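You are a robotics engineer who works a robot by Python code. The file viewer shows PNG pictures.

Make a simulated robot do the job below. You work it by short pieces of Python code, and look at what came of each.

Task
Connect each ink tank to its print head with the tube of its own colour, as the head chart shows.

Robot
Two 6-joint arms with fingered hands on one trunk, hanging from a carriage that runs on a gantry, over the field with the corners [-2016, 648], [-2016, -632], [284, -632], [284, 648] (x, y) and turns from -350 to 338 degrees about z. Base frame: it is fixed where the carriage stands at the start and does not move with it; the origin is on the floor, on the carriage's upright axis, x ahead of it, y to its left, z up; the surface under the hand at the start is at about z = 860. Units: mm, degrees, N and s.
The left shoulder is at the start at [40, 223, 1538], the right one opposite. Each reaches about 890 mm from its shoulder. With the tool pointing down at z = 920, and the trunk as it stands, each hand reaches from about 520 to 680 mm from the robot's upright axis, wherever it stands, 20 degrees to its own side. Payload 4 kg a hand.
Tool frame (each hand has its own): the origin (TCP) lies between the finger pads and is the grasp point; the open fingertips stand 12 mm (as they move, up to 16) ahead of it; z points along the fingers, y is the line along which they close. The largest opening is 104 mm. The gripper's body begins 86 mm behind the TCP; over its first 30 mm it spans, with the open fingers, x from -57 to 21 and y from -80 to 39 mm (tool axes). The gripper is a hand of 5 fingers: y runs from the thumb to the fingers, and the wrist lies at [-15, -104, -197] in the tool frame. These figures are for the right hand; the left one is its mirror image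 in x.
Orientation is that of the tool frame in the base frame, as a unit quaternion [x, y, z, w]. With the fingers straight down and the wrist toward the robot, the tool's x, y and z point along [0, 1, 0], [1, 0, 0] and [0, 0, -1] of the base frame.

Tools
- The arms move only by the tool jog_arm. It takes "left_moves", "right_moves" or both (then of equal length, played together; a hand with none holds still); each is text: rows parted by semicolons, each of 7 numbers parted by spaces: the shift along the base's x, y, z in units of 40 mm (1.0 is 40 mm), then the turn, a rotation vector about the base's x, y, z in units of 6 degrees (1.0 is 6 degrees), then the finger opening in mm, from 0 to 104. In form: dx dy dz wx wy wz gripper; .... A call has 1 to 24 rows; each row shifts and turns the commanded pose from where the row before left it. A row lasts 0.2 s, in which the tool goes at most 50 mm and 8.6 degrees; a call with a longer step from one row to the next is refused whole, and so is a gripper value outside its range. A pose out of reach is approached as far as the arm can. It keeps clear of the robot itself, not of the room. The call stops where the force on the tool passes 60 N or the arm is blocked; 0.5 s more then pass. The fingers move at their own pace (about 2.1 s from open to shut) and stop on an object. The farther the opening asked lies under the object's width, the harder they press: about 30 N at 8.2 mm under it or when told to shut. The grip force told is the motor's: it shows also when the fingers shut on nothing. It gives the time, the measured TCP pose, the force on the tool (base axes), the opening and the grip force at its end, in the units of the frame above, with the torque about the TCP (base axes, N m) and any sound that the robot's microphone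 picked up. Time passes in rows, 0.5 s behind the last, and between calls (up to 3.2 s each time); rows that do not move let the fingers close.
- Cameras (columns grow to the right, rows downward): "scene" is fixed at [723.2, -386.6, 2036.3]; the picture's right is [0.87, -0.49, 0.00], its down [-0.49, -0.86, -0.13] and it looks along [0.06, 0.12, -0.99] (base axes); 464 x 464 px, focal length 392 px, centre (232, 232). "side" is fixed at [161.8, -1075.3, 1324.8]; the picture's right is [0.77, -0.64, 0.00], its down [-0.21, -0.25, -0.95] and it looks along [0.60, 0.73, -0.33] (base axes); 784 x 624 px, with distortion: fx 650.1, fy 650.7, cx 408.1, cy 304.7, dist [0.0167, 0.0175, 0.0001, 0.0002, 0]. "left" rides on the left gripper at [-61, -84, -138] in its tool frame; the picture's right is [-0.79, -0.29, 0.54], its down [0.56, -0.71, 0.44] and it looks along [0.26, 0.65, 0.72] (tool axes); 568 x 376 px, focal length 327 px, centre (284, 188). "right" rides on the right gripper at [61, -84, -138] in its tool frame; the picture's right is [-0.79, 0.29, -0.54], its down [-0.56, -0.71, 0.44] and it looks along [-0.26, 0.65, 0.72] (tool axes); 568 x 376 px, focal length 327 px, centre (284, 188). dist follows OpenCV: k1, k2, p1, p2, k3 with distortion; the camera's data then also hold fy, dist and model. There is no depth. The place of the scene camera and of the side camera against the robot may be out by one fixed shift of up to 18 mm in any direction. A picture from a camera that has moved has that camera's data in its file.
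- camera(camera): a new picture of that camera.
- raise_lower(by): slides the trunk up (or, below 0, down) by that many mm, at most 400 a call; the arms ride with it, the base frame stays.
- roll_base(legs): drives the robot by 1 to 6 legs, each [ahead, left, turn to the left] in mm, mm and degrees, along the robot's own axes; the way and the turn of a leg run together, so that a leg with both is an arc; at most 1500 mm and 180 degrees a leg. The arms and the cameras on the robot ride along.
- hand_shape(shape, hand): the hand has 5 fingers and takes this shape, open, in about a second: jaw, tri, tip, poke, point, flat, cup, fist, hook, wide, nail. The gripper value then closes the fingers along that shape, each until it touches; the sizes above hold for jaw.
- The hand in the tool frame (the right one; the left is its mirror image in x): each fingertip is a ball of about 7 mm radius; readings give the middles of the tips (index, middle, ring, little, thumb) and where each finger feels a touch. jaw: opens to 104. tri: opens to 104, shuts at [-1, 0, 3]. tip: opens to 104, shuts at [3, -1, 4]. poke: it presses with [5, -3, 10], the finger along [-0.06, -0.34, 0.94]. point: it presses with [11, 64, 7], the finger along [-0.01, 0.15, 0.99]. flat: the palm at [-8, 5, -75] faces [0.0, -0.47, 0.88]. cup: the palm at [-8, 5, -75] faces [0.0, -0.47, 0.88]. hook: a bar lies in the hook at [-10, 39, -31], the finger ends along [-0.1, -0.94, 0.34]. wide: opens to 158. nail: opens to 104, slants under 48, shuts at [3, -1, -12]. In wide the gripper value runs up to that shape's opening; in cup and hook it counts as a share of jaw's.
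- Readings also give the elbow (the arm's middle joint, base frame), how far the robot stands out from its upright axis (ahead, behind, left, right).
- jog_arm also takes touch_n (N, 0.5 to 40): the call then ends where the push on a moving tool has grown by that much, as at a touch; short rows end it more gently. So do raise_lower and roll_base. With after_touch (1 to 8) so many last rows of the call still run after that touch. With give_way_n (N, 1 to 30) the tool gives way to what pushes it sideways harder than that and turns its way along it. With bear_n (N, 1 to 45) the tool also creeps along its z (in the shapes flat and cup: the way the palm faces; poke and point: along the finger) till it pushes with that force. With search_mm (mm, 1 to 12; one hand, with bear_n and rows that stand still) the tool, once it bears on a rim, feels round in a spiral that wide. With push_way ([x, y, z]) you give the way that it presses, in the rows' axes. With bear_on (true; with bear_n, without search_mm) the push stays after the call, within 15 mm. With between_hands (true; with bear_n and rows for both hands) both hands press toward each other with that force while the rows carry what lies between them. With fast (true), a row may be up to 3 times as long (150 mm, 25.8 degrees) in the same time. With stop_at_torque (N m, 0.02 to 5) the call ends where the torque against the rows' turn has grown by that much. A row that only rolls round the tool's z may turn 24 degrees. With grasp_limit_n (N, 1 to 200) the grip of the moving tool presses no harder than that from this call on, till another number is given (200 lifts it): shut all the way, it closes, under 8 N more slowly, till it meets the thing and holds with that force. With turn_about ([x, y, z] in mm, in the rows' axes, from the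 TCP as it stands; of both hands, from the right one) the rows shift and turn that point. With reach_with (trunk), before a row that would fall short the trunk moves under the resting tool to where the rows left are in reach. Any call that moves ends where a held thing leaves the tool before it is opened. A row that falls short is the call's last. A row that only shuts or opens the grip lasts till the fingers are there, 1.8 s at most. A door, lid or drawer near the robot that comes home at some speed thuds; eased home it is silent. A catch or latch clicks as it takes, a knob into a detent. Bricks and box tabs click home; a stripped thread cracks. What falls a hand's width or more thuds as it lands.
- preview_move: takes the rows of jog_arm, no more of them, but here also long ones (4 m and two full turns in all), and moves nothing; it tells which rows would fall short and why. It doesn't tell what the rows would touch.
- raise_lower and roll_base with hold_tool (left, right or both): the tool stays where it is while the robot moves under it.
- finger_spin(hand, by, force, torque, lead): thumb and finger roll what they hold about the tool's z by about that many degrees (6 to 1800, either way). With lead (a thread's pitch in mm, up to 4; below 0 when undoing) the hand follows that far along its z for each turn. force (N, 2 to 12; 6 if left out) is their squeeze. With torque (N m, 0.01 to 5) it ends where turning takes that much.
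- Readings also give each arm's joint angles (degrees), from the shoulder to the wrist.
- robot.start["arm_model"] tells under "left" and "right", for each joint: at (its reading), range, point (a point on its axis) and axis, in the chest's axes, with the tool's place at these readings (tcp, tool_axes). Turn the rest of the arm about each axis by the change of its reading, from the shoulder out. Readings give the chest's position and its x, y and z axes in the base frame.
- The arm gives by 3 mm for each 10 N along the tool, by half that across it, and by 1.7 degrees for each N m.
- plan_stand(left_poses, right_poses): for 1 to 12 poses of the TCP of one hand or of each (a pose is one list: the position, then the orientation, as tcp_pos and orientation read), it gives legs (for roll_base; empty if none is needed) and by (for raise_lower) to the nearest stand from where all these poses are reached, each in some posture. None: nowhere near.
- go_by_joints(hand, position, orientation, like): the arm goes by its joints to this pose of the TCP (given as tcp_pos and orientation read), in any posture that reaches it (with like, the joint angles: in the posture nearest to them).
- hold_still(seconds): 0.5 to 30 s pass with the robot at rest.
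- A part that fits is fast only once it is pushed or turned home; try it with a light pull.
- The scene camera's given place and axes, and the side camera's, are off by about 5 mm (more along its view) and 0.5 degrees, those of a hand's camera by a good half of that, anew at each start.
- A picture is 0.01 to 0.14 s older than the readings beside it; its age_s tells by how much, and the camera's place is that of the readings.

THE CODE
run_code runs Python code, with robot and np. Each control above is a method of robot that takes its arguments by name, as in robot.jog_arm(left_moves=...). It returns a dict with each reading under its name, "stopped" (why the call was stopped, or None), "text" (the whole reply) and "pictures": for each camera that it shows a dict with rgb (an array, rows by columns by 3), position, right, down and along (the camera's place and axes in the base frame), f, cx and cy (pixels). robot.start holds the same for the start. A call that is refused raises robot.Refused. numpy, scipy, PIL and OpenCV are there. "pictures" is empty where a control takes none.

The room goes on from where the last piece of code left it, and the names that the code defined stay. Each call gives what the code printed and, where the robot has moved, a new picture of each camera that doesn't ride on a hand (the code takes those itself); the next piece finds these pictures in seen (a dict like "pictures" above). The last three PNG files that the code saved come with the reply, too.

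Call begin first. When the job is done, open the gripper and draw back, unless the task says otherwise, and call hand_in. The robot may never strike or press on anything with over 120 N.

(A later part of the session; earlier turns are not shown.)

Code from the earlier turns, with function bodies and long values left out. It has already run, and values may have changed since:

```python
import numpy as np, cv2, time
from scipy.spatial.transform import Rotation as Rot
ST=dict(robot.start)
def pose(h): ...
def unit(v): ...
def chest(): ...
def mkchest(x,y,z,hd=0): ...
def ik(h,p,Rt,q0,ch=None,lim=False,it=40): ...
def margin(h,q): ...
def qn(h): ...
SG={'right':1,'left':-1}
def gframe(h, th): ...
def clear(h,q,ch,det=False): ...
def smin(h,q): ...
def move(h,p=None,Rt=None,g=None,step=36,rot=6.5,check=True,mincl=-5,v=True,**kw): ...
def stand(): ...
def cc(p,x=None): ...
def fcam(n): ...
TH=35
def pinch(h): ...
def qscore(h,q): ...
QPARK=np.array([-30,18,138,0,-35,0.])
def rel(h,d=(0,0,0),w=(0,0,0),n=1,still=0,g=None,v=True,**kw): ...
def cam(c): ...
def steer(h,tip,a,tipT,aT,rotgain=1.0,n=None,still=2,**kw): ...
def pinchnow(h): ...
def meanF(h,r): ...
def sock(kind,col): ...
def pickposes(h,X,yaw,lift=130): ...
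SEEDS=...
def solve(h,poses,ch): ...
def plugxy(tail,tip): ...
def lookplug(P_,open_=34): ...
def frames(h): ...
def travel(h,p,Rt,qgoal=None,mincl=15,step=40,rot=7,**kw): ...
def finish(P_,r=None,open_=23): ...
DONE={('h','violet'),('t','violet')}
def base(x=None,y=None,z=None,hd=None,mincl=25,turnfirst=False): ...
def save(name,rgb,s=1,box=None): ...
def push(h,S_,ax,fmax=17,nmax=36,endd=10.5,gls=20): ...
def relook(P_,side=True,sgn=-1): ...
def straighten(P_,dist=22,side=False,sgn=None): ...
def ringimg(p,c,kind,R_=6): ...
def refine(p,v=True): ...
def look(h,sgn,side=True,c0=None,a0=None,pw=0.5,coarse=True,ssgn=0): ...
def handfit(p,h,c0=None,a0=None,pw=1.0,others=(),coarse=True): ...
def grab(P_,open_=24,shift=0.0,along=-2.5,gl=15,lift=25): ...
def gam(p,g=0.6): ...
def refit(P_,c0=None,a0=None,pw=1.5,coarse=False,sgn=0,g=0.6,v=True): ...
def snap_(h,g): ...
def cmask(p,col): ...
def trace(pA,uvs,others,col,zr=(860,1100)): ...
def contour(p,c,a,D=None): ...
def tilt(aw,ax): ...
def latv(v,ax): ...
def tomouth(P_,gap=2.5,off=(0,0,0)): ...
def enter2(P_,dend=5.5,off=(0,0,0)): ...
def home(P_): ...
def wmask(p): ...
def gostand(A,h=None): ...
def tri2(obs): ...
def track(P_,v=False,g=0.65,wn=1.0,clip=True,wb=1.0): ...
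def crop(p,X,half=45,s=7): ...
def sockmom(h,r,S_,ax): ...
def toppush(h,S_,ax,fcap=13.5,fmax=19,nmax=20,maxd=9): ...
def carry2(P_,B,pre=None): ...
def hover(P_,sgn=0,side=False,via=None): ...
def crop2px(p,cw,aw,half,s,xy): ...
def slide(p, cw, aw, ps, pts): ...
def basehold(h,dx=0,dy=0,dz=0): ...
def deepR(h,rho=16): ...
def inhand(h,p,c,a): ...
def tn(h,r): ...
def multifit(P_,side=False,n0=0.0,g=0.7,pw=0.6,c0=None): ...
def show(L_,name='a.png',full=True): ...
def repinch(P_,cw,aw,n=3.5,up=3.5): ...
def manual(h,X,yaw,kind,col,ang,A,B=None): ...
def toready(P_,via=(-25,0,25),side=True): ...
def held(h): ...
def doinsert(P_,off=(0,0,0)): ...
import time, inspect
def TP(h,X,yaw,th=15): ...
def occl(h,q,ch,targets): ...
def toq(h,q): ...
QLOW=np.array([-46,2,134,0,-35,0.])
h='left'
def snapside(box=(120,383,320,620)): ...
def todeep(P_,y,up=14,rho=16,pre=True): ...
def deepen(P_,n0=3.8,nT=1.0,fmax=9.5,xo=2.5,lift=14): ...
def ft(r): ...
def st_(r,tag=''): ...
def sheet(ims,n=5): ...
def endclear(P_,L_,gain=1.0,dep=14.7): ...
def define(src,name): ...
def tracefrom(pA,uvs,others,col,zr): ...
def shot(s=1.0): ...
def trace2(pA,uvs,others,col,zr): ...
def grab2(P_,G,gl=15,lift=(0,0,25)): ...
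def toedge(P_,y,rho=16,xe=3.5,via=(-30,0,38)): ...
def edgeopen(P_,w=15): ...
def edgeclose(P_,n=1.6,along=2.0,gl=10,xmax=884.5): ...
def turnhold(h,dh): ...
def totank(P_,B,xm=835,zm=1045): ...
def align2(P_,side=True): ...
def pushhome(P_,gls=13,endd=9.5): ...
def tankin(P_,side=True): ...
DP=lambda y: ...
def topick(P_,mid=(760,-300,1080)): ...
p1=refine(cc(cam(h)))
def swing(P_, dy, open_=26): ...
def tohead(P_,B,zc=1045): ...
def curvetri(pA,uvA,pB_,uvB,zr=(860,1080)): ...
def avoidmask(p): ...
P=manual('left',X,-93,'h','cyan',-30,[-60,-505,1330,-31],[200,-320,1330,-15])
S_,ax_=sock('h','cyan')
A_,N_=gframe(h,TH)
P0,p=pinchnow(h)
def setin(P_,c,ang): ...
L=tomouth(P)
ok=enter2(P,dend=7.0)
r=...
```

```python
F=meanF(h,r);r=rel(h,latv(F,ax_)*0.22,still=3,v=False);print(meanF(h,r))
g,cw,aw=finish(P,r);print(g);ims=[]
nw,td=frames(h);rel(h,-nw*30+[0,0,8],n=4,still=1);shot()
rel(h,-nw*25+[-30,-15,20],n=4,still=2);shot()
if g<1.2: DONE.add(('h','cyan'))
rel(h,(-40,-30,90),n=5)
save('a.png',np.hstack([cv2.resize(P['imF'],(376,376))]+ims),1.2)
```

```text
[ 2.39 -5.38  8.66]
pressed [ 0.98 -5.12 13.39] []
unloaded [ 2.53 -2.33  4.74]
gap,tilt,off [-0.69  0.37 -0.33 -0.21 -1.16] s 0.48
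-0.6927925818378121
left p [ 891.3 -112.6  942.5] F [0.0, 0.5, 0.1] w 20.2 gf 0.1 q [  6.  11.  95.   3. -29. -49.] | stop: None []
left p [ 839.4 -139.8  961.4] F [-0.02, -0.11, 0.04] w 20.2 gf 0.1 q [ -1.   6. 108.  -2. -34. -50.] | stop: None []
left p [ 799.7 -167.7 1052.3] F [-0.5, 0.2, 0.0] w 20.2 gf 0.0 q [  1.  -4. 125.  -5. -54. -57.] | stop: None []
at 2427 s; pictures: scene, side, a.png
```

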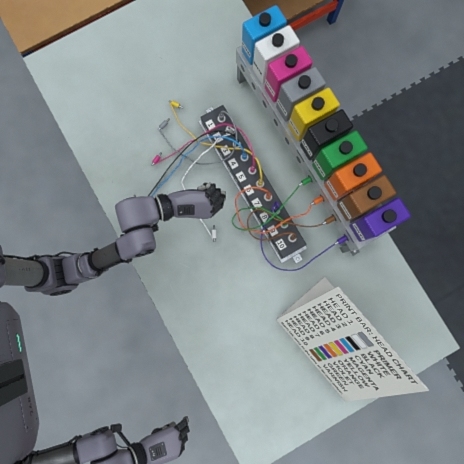

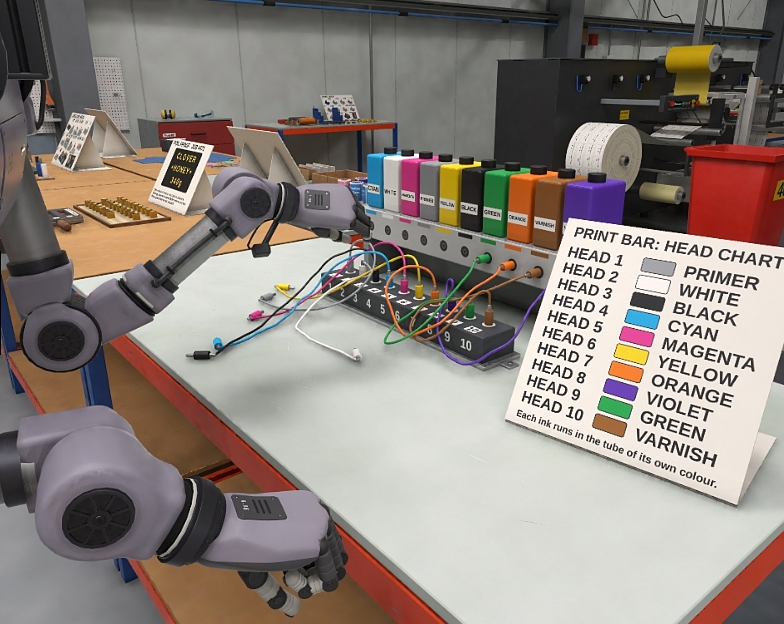

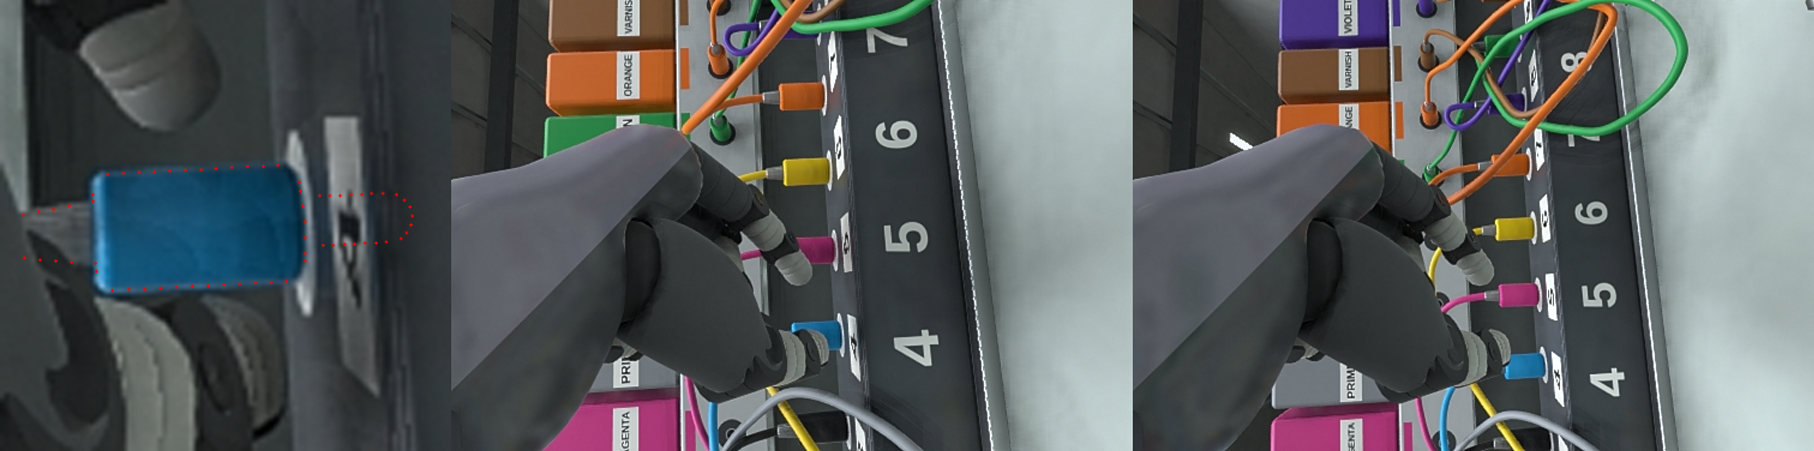

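```python
base(x=120);base(z=1490)
p_,R_=TP(h,[740,130,1040],-90,15);
base(y=-40)
o=solve(h,[(p_,R_)],chest());print(o)
travel(h,p_,R_,o[1][0] if o else None);rel(h,still=2,v=False)
p2=refine(cc(cam(h)));ps=fcam('side');pc=fcam('scene')
save('b.png',p2['rgb'],2)
save('c.png',np.hstack([cv2.resize(ps['rgb'][220:380,170:430],None,fx=4.5,fy=4.5,interpolation=cv2.INTER_CUBIC),cv2.resize(pc['rgb'][80:260,110:290],None,fx=4,fy=4,interpolation=cv2.INTER_CUBIC)]))
p_,R_=TP(h,[570,100,1020],-70,0);o=solve(h,[(p_,R_)],chest());print(o)
travel(h,p_,R_,o[1][0] if o else None);rel(h,still=2,v=False)
p1=cc(cam(h));save('a.png',p1['rgb'],2)
```

```text
stand [ 124.3 -319.3 1331.8  -15.1]
stand [ 123.9 -319.3 1489.   -15.1]
stand [ 121.6  -43.7 1489.2  -15.4]
(65.0, [array([  8.76,   9.55,  98.26,   1.34, -68.08,  36.04])])
left p [ 740.5  134.1 1043.3] F [-1.3, -0.5, -0.5] w 20.2 gf 0.0 q [  9.   9.  98.   2. -68.  36.] | stop: None []
rings ['t1', 't2'] corr [ 0.16  0.35  0.22 -0.02 -0.03 -0.02] res 0.06
None
(joint path) left p [ 628.1  100.6 1014.6] F [-0.2, -0.9, -0.7] w 20.2 gf 0.1 q [ -5. -11. 107. -32. -68.  42.] | stop: None ["left hand out of reach, approached as far as the arm can: row 4 (row 4: the arm would meet the robot's body; short by 27.0 mm and 4.0 degrees)"]
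Traceback (most recent call last):
  File "code247", line 10, in <module>
    travel(h,p_,R_,o[1][0] if o else None);rel(h,still=2,v=False)
    ~~~~~~^^^^^^^^^^^^^^^^^^^^^^^^^^^^^^^^
  File "code55", line 26, in travel
    if r['stopped'] or np.linalg.norm(pose(h)[0]-p)>8: raise Exception('travel fell short '+r['text'])
                                                       ^^^^^^^^^^^^^^^^^^^^^^^^^^^^^^^^^^^^^^^^^^^^^^^
Exception: travel fell short clock: 2437.9
left_tcp_pos: [628.1, 100.6, 1014.6]
left_orientation: [0.53, 0.846, -0.009, 0.054]
left_force: [-0.2, -0.9, -0.7]
left_torque: [-0.01, -0.01, 0.02]
left_grip_width: 20.2
left_grip_force: 0.1
left_shape: tip
left_fingertips: [[-6.7, 17.0, 5.0], [10.1, -3.0, -46.8], [25.8, -6.9, -56.1], [41.5, -8.8, -62.0], [0.2, -20.4, 3.0]]
left_joint angles: [-4.7, -11.4, 0.0, 106.7, -32.3, -67.5, 41.9]
left_elbow: [203.6, 93.8, 1150.0]
left hand out of reach, approached as far as the arm can: row 4 (row 4: the arm would meet the robot's body; short by 27.0 mm and 4.0 degrees)
right_tcp_pos: [316.3, -383.6, 1032.2]
right_orientation: [0.778, 0.612, 0.077, 0.117]
right_force: [-0.3, 0.3, -0.3]
right_torque: [0.03, 0.01, 0.0]
right_grip_width: 25.2
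right_grip_force: 0.0
right_shape: tip
right_fingertips: [[7.4, 18.9, 4.5], [-9.1, -3.8, -47.2], [-25.7, -6.9, -55.5], [-42.5, -10.7, -62.8], [0.1, -20.7, 3.1]]
right_joint angles: [-46.4, 2.4, 0.0, 134.8, 0.1, -35.4, 0.3]
right_elbow: [-122.3, -222.3, 1226.5]
left joints allow a turn about the tool's z of: [150.0, 0.0]
trunk travel left (down, up): [-661.0, 139.0]
robot x, y, heading: [121.6, -43.2, -15.4]
stands out: [492.0, 253.0, 340.0, 336.0]
chest position: [122.8, -44.1, 1489.2]
chest axes: [[0.9646, -0.2637, 0.0001], [0.2637, 0.9646, 0.0], [-0.0001, 0.0, 1.0]]
at 2438 s; pictures: scene, side, b.png, c.png
```

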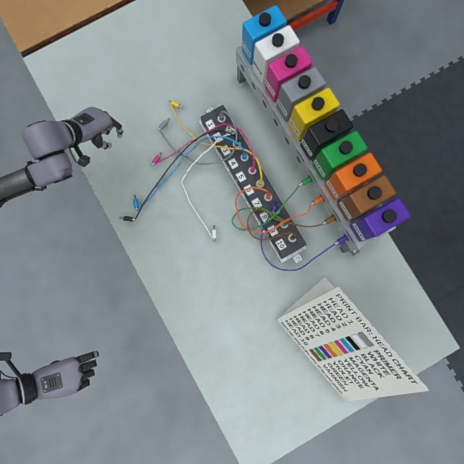

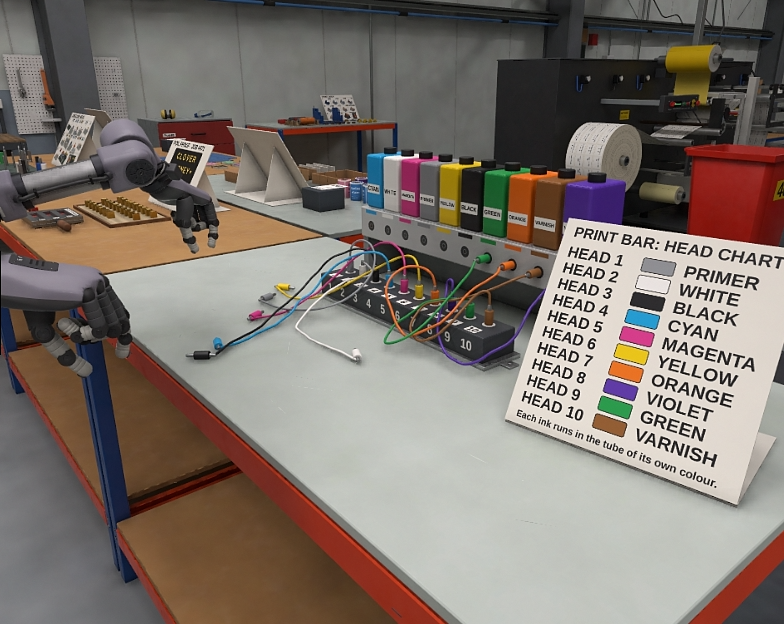

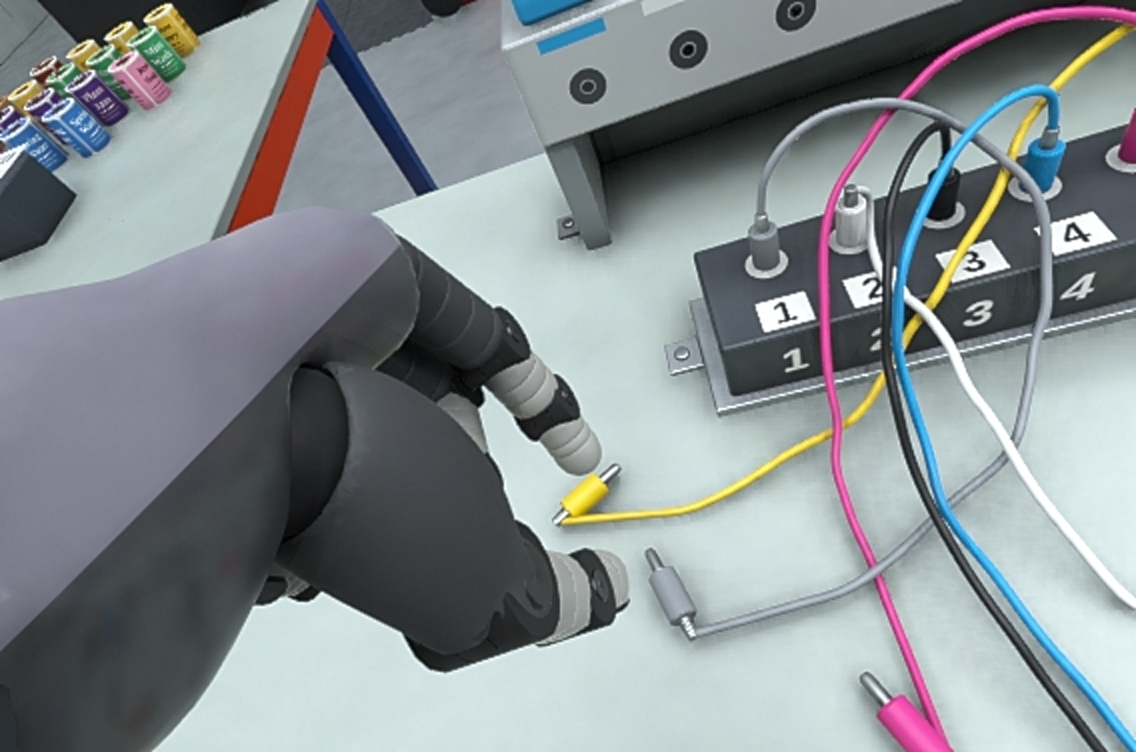

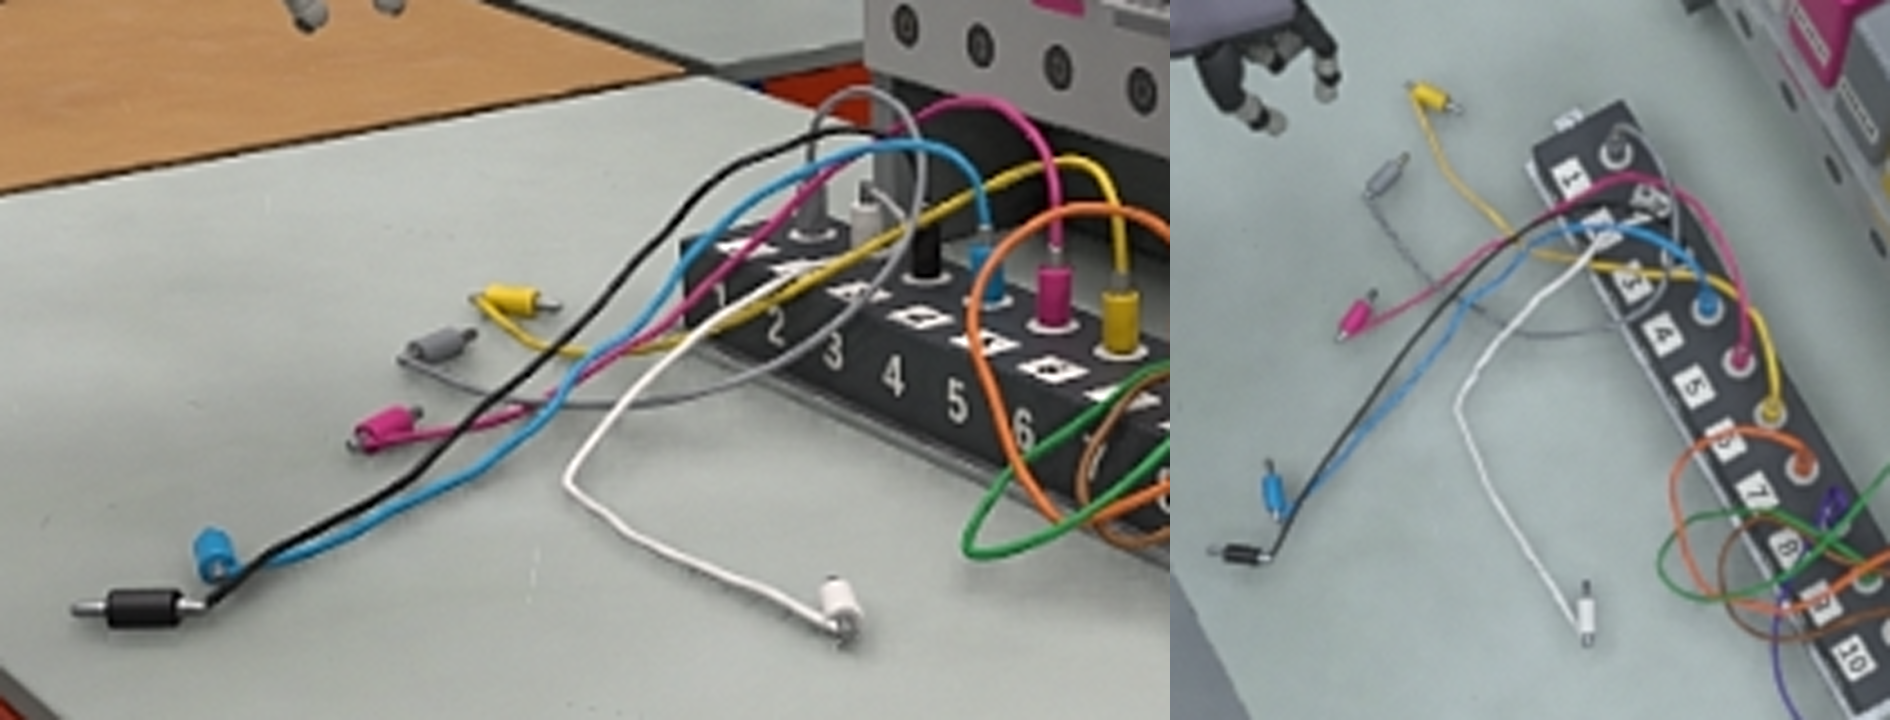

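```python
FP={}
for col,tail,tip in [('black',(128,218.5),(120,218)),('cyan',(135.5,203),(134.7,194.5)),('white',(214,234.5),(214,225)),('magenta',(157,159.5),(161.5,152.5)),('grey',(163.7,124.5),(169,118.5)),('yellow',(175.5,104),(182.5,108))]:
    FP[col]=plugxy(tail,tip);print(col,FP[col])
def stands_wide(h,poses,hds,xs,zs,top=4):
    res=[]
    for hd in hds:
      for cx in xs:
        for cz in zs:
          for y in np.arange(-600,601,75):
            ch=mkchest(cx,y,cz,hd);sh=ch[0]+ch[1]@np.array([40,-SG[h]*223,0]);d=np.linalg.norm((poses[1][0]-sh)[:2])
            if d<380 or d>900: continue
            best=None
            for sd_ in SEEDS[:2]+[np.array([20,20,80,-30,-70,140.]),np.array([20,30,80,80,-80,-50.])]:
                q=sd_;qs=[]
                for p,Rt in poses:
                    q,ok=ik(h,p,Rt,q,ch,it=15)
                    if not ok or margin(h,q)<5 or q[1]<-3 or q[4]>-12: qs=None;break
                    qs.append(q)
                if qs: best=qs;break
            if best: res.append((round(min(qscore(h,q) for q in best),1),np.array([cx,y,cz,hd],float),best))
    res.sort(key=lambda r:-r[0]);o='left' if h=='right' else 'right'
    for sc_,st,qs in res[:top]: print(sc_,st,qs[1].round(),[round(clear(h,q,mkchest(*st))) for q in qs],round(clear(o,QLOW,mkchest(*st))),round(clear(o,QPARK,mkchest(*st))))
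    return res
t=time.time()
print('black');r1=stands_wide(h,pickposes(h,*FP['black']),(-45,-60,-75,-90),(0,120,240),(1330,1410))
print('cyan');r2=stands_wide(h,pickposes(h,*FP['cyan']),(15,30,45,60),(0,120,240),(1330,1410))
print('magenta');r3=stands_wide(h,pickposes(h,*FP['magenta']),(-15,0,15,30),(0,120,240),(1330,1410))
print(time.time()-t)
```

```text
black (array([541.93, -72.75, 867.3 ]), np.float64(146.72063867685094))
cyan (array([583.74, -41.92, 867.3 ]), np.float64(67.36729705526707))
white (array([ 742.91, -243.05,  867.3 ]), np.float64(60.640849899919864))
magenta (array([704.63,  45.65, 867.3 ]), np.float64(29.470472048552313))
grey (array([775.95, 134.28, 867.3 ]), np.float64(20.916708210716042))
yellow (array([839.93, 175.02, 867.3 ]), np.float64(-60.38664703612879))
black
65.0 [ 240.  375. 1330.  -90.] [  4.  32.  98.  68. -76.  -4.] [49, 14, 144] 428 512
65.0 [ 240.  375. 1410.  -90.] [  7.  26.  83.  65. -72. -16.] [49, 14, 144] 452 541
64.7 [ 240.  450. 1410.  -90.] [ 23.  21.  62.  61. -74. -24.] [49, 14, 144] 446 531
64.3 [ 240.  450. 1330.  -90.] [ 20.  25.  80.  62. -81. -10.] [49, 14, 144] 427 508
cyan
magenta
64.3 [ 240. -600. 1410.    0.] [ 16.  24.  53. -21. -68. 147.] [49, 14, 144] 113 84
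63.8 [ 240. -600. 1330.   15.] [ 32.  10.  52. -34. -73. 134.] [49, 14, 144] 32 136
62.2 [ 240. -525. 1410.   15.] [ 28.   3.  43. -43. -67. 146.] [49, 14, 144] 112 157
59.3 [ 120. -525. 1330.    0.] [ 36.  15.  43. -32. -77. 144.] [49, 14, 144] 80 148
18.020272970199585
at 2438 s; pictures: none, as the robot has not moved
```

```python
Xb,yb=FP['black']
print('direct');r1=stands_wide(h,pickposes(h,Xb,-208),(-45,-60,-75),(0,80,160,240),(1330,1410),top=5)
def RP(X,hy,th=25,up=40):
    return [TP(h,np.r_[X[:2],870+up],hy,th),TP(h,np.r_[X[:2],870],hy,th)]
print('reverse');r2=stands_wide(h,RP(Xb,-33)+RP([640,-190],20),(-30,-15,0,15),(-120,-40,40,120),(1330,1410),top=5)
print('reverse2');r2=stands_wide(h,RP(Xb,-33)+RP([600,-150],-110)+RP([640,-190],-185),(-45,-30,-15),(-120,-40,40,120),(1330,1410),top=5)
```

```text
direct
65.0 [  80.  225. 1410.  -75.] [  7.  34.  76.  77. -78. -31.] [49, 14, 144] 584 623
65.0 [ 160.  300. 1410.  -75.] [ 13.  21.  77.  62. -80. -24.] [49, 14, 144] 509 551
62.7 [  80.  300. 1330.  -75.] [ 19.  32.  78.  72. -87. -21.] [49, 14, 144] 563 594
62.4 [ 160.  300. 1330.  -75.] [ 11.  25.  93.  65. -86. -12.] [49, 14, 144] 485 518
61.8 [ 240.  300. 1410.  -75.] [  7.  11.  88.  52. -81. -18.] [49, 14, 144] 435 482
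reverse
61.8 [  40. -600. 1410.  -15.] [-25.  44.  84.  -2. -44. 121.] [65, 25, 65, 25] 123 21
60.9 [ -40. -600. 1330.  -15.] [-13.  50.  87.  10. -55. 110.] [65, 25, 65, 25] 201 102
59.0 [ 120. -600. 1410.    0.] [-15.  31.  90.  -5. -47.  98.] [65, 25, 65, 25] 133 90
58.5 [  40. -525. 1410.  -15.] [-22.  35.  92.  -9. -54. 118.] [65, 25, 65, 25] 167 69
57.1 [ -40. -525. 1330.  -15.] [ -9.  40.  94.   1. -65. 108.] [65, 25, 65, 25] 249 130
reverse2
52.2 [ -40. -150. 1330.  -45.] [-12.  14. 110. -28. -96. 124.] [65, 25, 65, 25, 65, 25] 513 407
50.4 [ -40.  -75. 1330.  -45.] [ -2.   2. 101. -39. -95. 119.] [65, 25, 65, 25, 65, 25] 513 473
37.4 [  40. -375. 1330.  -15.] [-13.  13. 112. -23. -78. 101.] [65, 25, 65, 25, 65, 25] 233 221
at 2438 s; pictures: none, as the robot has not moved
```

```python
import itertools
from scipy.spatial.transform import Slerp
def segok(h,q,sa,sb,pa,pb,n=4):
    o='left' if h=='right' else 'right';sl=Slerp([0,1],Rot.from_matrix([pa[1],pb[1]]));sc_=99
    for t in np.linspace(0,1,n+1)[1:]:
        ch=mkchest(*(sa*(1-t)+sb*t));q,ok=ik(h,pa[0]*(1-t)+pb[0]*t,sl(t).as_matrix(),q,ch,it=15)
        if not ok or margin(h,q)<5 or q[1]<-3 or q[4]>-14 or smin(h,q)<22 or clear(h,q,ch)<12 or clear(o,qn(o),ch)<30: return None
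        sc_=min(sc_,qscore(h,q))
    return q,sc_
def planwalk(h,q,sa,pa,sb,pb,N=4):
    # grid over fractions of (translation, turn, tool) moves; best bottleneck path
    sa,sb=np.array(sa,float),np.array(sb,float);sl=Slerp([0,1],Rot.from_matrix([pa[1],pb[1]]))
    Ns=[N if np.abs(sa-sb)[:3].max()>8 else 0,N if abs(sa[3]-sb[3])>2 else 0,N]
    fr=lambda i,k:(i/Ns[k] if Ns[k] else 1)
    S=lambda n:np.r_[sa[:3]+(sb[:3]-sa[:3])*fr(n[0],0),sa[3]+(sb[3]-sa[3])*fr(n[1],1)]
    T_=lambda n:(pa[0]+(pb[0]-pa[0])*fr(n[2],2),sl(fr(n[2],2)).as_matrix())
    best={(0,0,0):(99,q,[])}
    for n in sorted(itertools.product(*[range(m+1) for m in Ns]),key=sum):
        if n not in best: continue
        s0,q0,path=best[n]
        for k in range(3):
            if n[k]>=Ns[k]: continue
            m=tuple(n[j]+(j==k) for j in range(3));r=segok(h,q0,S(n),S(m),T_(n),T_(m),2)
            if r is None: continue
            s1=min(s0,r[1],55)-(0.5 if path and path[-1][0]!=k else 0)
            if m not in best or s1>best[m][0]: best[m]=(s1,r[0],path+[(k,S(m),T_(m))])
    e=tuple(Ns)
    if e not in best: return None
    path=best[e][2];out=[s for i,s in enumerate(path) if i==len(path)-1 or path[i+1][0]!=s[0]]
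    print('walk',round(best[e][0],1),[('TRA'[k],s.round() if k<2 else p[0].round()) for k,s,p in out]);return out
def walk(h,steps,need=True):
    for k,s,p in steps:
        a=stand()
        if k==0:
            d=s[:3]-a[:3];basehold(h,d[0] if abs(d[:2]).max()>4 else 0,d[1] if abs(d[:2]).max()>4 else 0,d[2] if abs(d[2])>4 else 0)
        elif k==1: turnhold(h,s[3]-a[3])
        else: move(h,*p,step=18,rot=5,v=False)
        if need and not held(h): raise Exception('lost plug?')
A=np.array([160,300,1410,-75.]);P=manual('left',Xb,yb-360+3,'t','black',45,A,[275,-290,1490,-23])
pa=TP(h,np.r_[Xb[:2],900],-210,35);q0=solve(h,[pa],mkchest(*A))[1][0]
t=time.time();W_=planwalk(h,q0,A,pa,[110,-455,1330,-30],TP(h,[770,-370,960],-100,35));print(time.time()-t)
```

```text
pick 64.4 [ 14.  20.  75.  62. -82. -27.] ins 57.5 [ 33.   9.  56.   5. -71. 142.] {'table': (117, 17), 'bar': (64, 17), 'rack': (23, 19), 'tanks': (11, 18), 'cam': (889, 0), 'bench2': (698, 11), 'chart': (276, 10)}
walk 51.4 [('A', array([ 715., -293.,  946.])), ('T', array([ 148.,  111., 1390.,  -75.])), ('R', array([ 148.,  111., 1390.,  -52.])), ('T', array([ 135.,  -78., 1370.,  -52.])), ('A', array([ 771., -365.,  961.])), ('T', array([ 122., -266., 1350.,  -52.])), ('R', array([ 122., -266., 1350.,  -30.])), ('T', array([ 110., -455., 1330.,  -30.]))]
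0.9139242172241211
at 2438 s; pictures: none, as the robot has not moved
```

```python
move(h,*TP(h,[680,130,1110],-110,25),v=False)
base(hd=-75);base(x=160,y=300);base(z=1410)
lookplug(P)
```

```text
stand [ 123.1  -47.2 1489.2  -74.6]
stand [ 159.4  302.  1489.   -74.4]
stand [ 159.5  302.5 1409.   -74.4]
left p [575.7 -92.5 994.9] F [-0.2, -0.5, -0.2] w 28.6 gf 0.0 q [ 20.  27.  88.  68. -92. -13.] | stop: None []
plug [539.28 -74.01 867.3 ] -218.1 0.6
at 2451 s; pictures: scene, side, a.png
```

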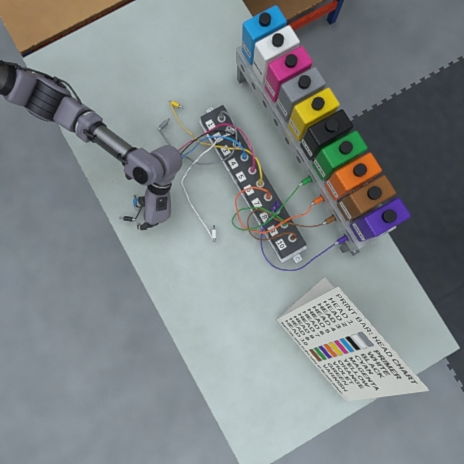

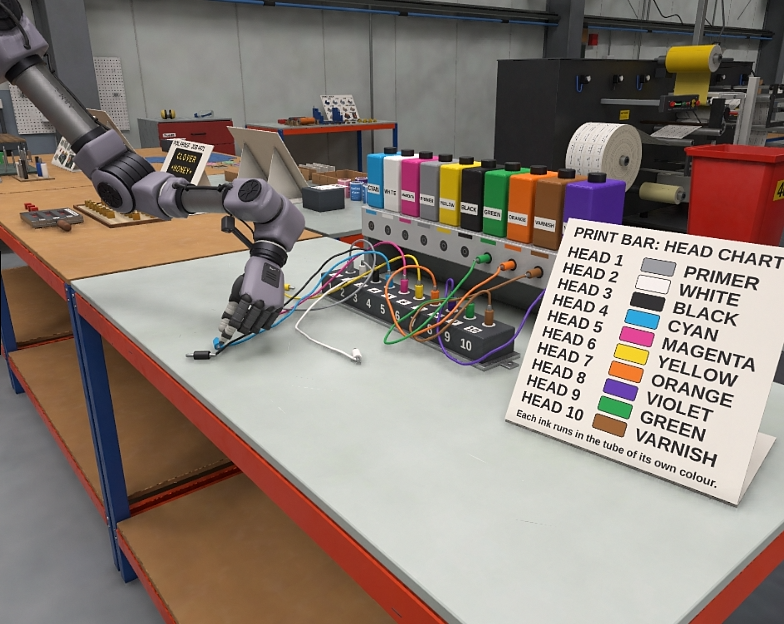

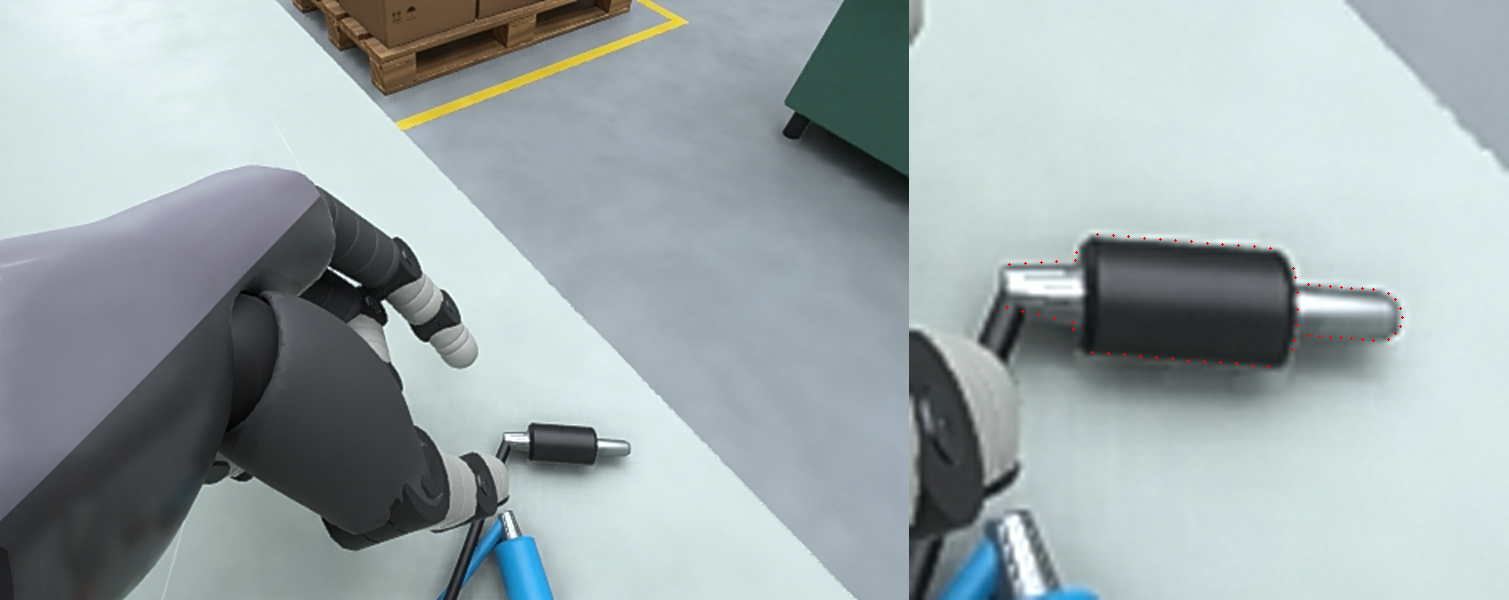

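```python
o=solve(h,pickposes(h,P['X'],P['yaw'])[:2],chest());print(o)
ok=grab(P);print(ok,tn(h,ST))
if held(h):
    W_=planwalk(h,qn(h),stand(),pose(h),[110,-455,1330,-30],TP(h,[770,-370,960],-100,35))
    walk(h,W_);print(tn(h,ST),ft(ST))
    p=cc(cam(h));save('a.png',p['rgb'],1.6)
```

```text
(np.float64(64.17794434494098), [array([ 26.73,  19.75,  64.01,  60.82, -90.82, -34.57]), array([ 20.84,  17.88,  67.41,  59.9 , -87.58, -35.23])])
touch at [ 0.37 -0.54  1.07] [-0.08  0.47  1.82] [[-2.9, 20.3, 12.4], None, None, None, None]
left p [544.5 -78.3 871.4] F [-0.44, 1.26, 4.66] w 5.8 gf 15.1 q [ 21.  18.  67.  60. -88. -35.] | stop: None ['left_touch: [[-4.7, 4.2, 5.4], -, -, -, [0.5, -9.7, 6.4]]']
left p [545.6 -76.9 894.2] F [-0.15, 0.22, 0.05] w 4.7 gf 6.3 q [ 20.  19.  73.  61. -90. -31.] | stop: None ['left_touch: [[-4.6, 4.8, 6.1], -, -, -, [-0.6, -7.3, 4.6]]']
[-5.7, 9.3, 4.9] [-0.1, -14.0, 2.8] []
handfit c(a,b,n)=[ 3.02 -0.42  3.63] ang(b,n)=[ 1.11 -0.18] tip=[30.71  0.12  3.54] s=0.390
True [2.3, 2.4]
walk 51.5 [('A', array([ 658., -221.,  927.])), ('R', array([ 160.,  302., 1409.,  -63.])), ('T', array([ 147.,  113., 1389.,  -63.])), ('R', array([ 147.,  113., 1389.,  -52.])), ('T', array([ 135.,  -76., 1369.,  -52.])), ('R', array([ 135.,  -76., 1369.,  -30.])), ('T', array([ 110., -455., 1330.,  -30.])), ('A', array([ 771., -365.,  961.]))]
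None stand [ 158.8  302.7 1408.9  -63.1] [ 657.8 -222.3  928.1]
None
None
stand [ 146.1  115.5 1392.3  -63.2] [ 656.6 -219.2  929.4]
None stand [ 146.6  115.5 1392.3  -52.6] [ 656.6 -221.   928.6]
None
None
stand [ 133.   -74.  1370.   -52.7] [ 655.5 -220.7  928.3]
None stand [ 132.4  -71.6 1370.1  -29.7] [ 656.8 -218.6  928.6]
None
None
stand [ 110.1 -458.2 1329.7  -29.7] [ 656.9 -221.8  928.3]
[1.8, 2.4] [-0.4 -9.2 -0.1  0.  13.8  0.7]
at 2496 s; pictures: scene, side, c.png, a.png
```

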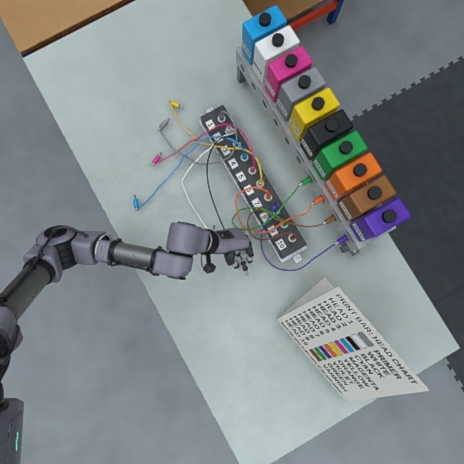

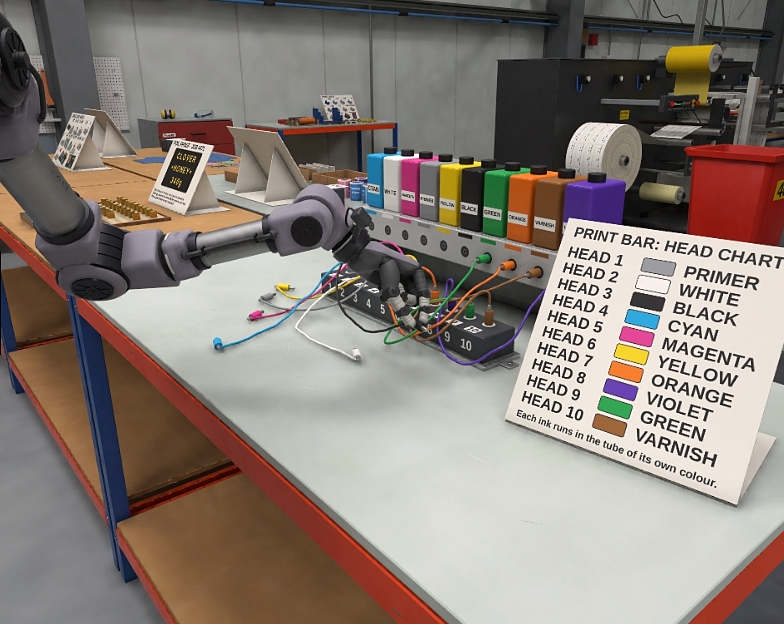

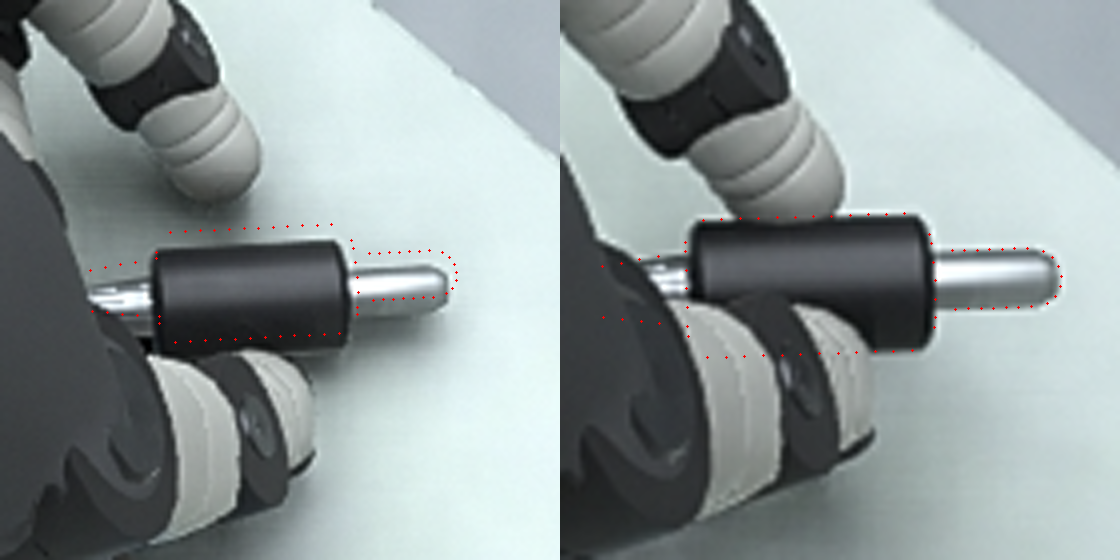

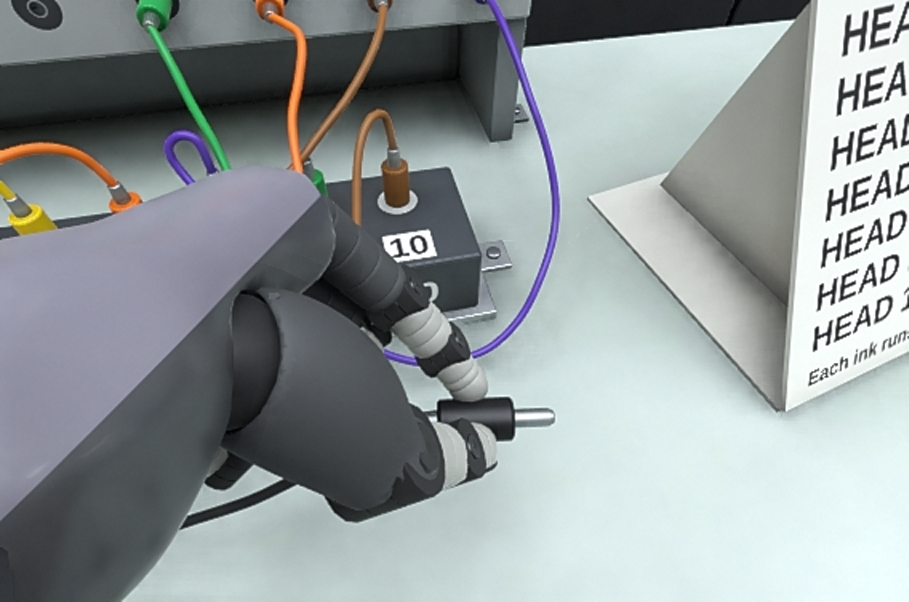

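```python
toedge(P,-372,xe=3.0)
ps=fcam('side');pc=fcam('scene')
save('a.png',np.hstack([cv2.resize(ps['rgb'][220:380,280:540],None,fx=4.5,fy=4.5,interpolation=cv2.INTER_CUBIC),cv2.resize(pc['rgb'][100:280,150:330],None,fx=4,fy=4,interpolation=cv2.INTER_CUBIC)]));save('b.png',P['ims'][1]['rgb'],1.6)
```

```text
left p [ 849.8 -365.2  964.9] F [-0.4, 0.4, -0.1] w 6.0 gf 7.1 q [  6.  30.  96.  16. -43.  61.] | stop: None ['left_touch: [[-4.6, 3.9, 4.9], -, -, -, [-1.1, -8.1, 4.6]]']
contact [ 882.85 -368.53  928.23] n 5.8 [-0.41  0.    2.02] [1.2, 3.0] 5.9
at 2504 s; pictures: scene, side, a.png, b.png
```

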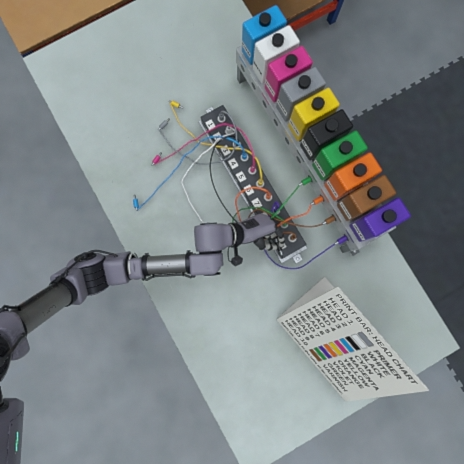

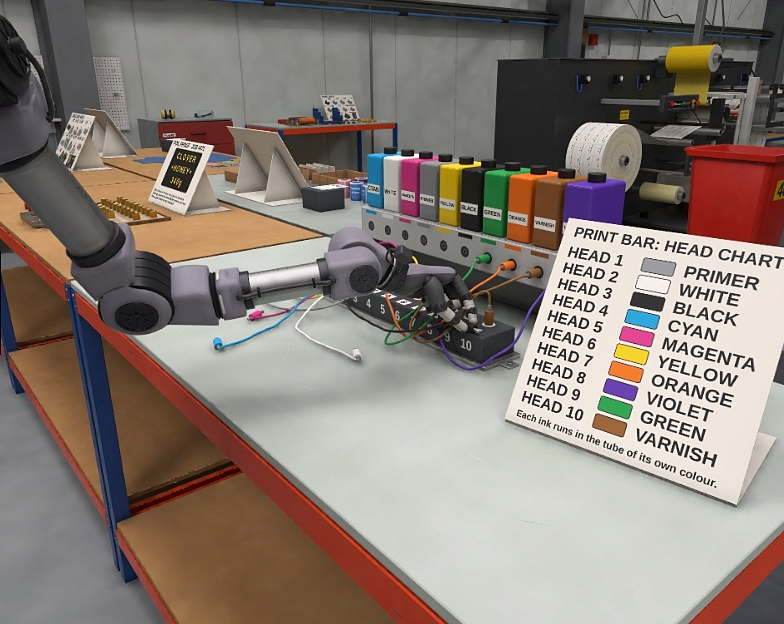

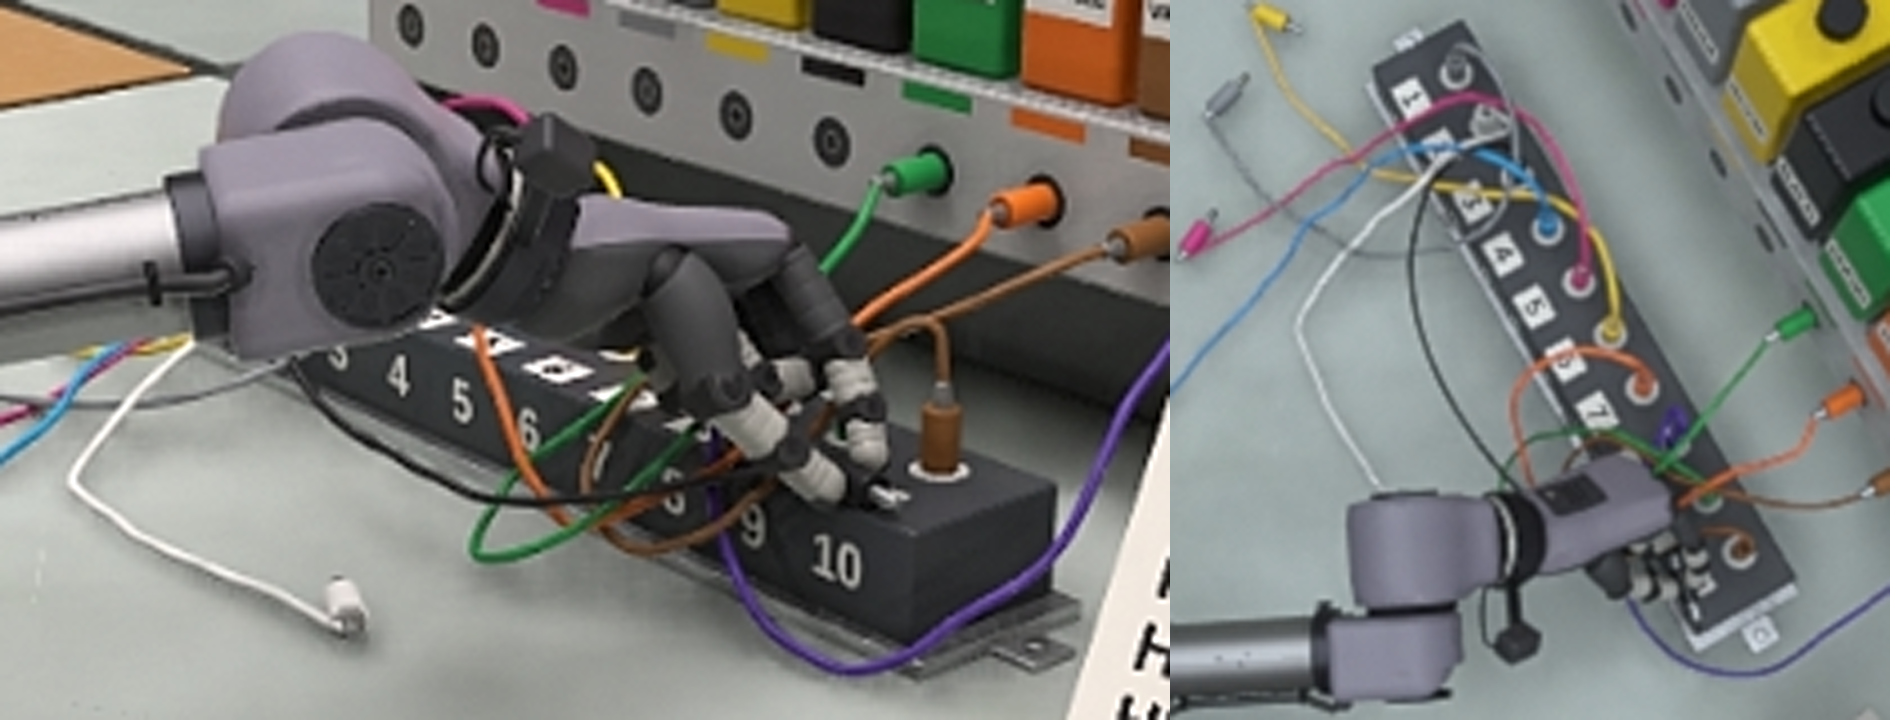

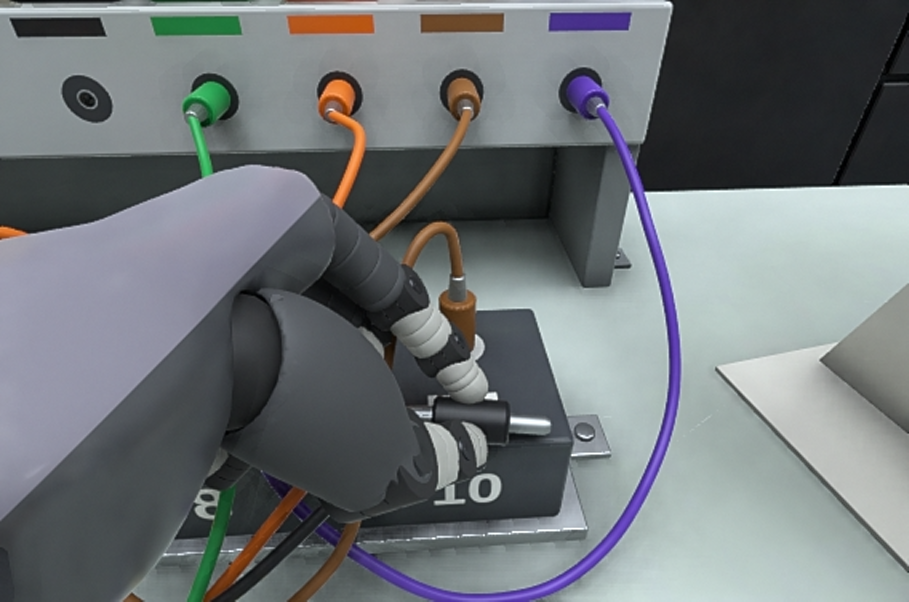

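```python
rel(h,(0,0,3),v=False);rel(h,(-1,-6,0),n=2,still=2,v=False)
for i in range(10):
    r=rel(h,(0,0,-1.0),still=3,v=False);F=meanF(h,r)
    if F[2]>1.5: break
P0,p1=pinchnow(h);print('contact',P0,'n',round((P0[2]-922.65)/0.961,1),F,tn(h,r),r[h+'_grip_width']);P['ims'][1]=p1
edgeopen(P)
```

```text
contact [ 881.03 -374.49  929.41] n 7.0 [-0.89  0.14  4.42] [1.6, 3.2] 4.3
plug [ 882.99 -376.22  922.65] -87.4 0.42 pinch [ 881.22 -373.89  929.91]
at 2512 s; pictures: scene, side, a.png
```

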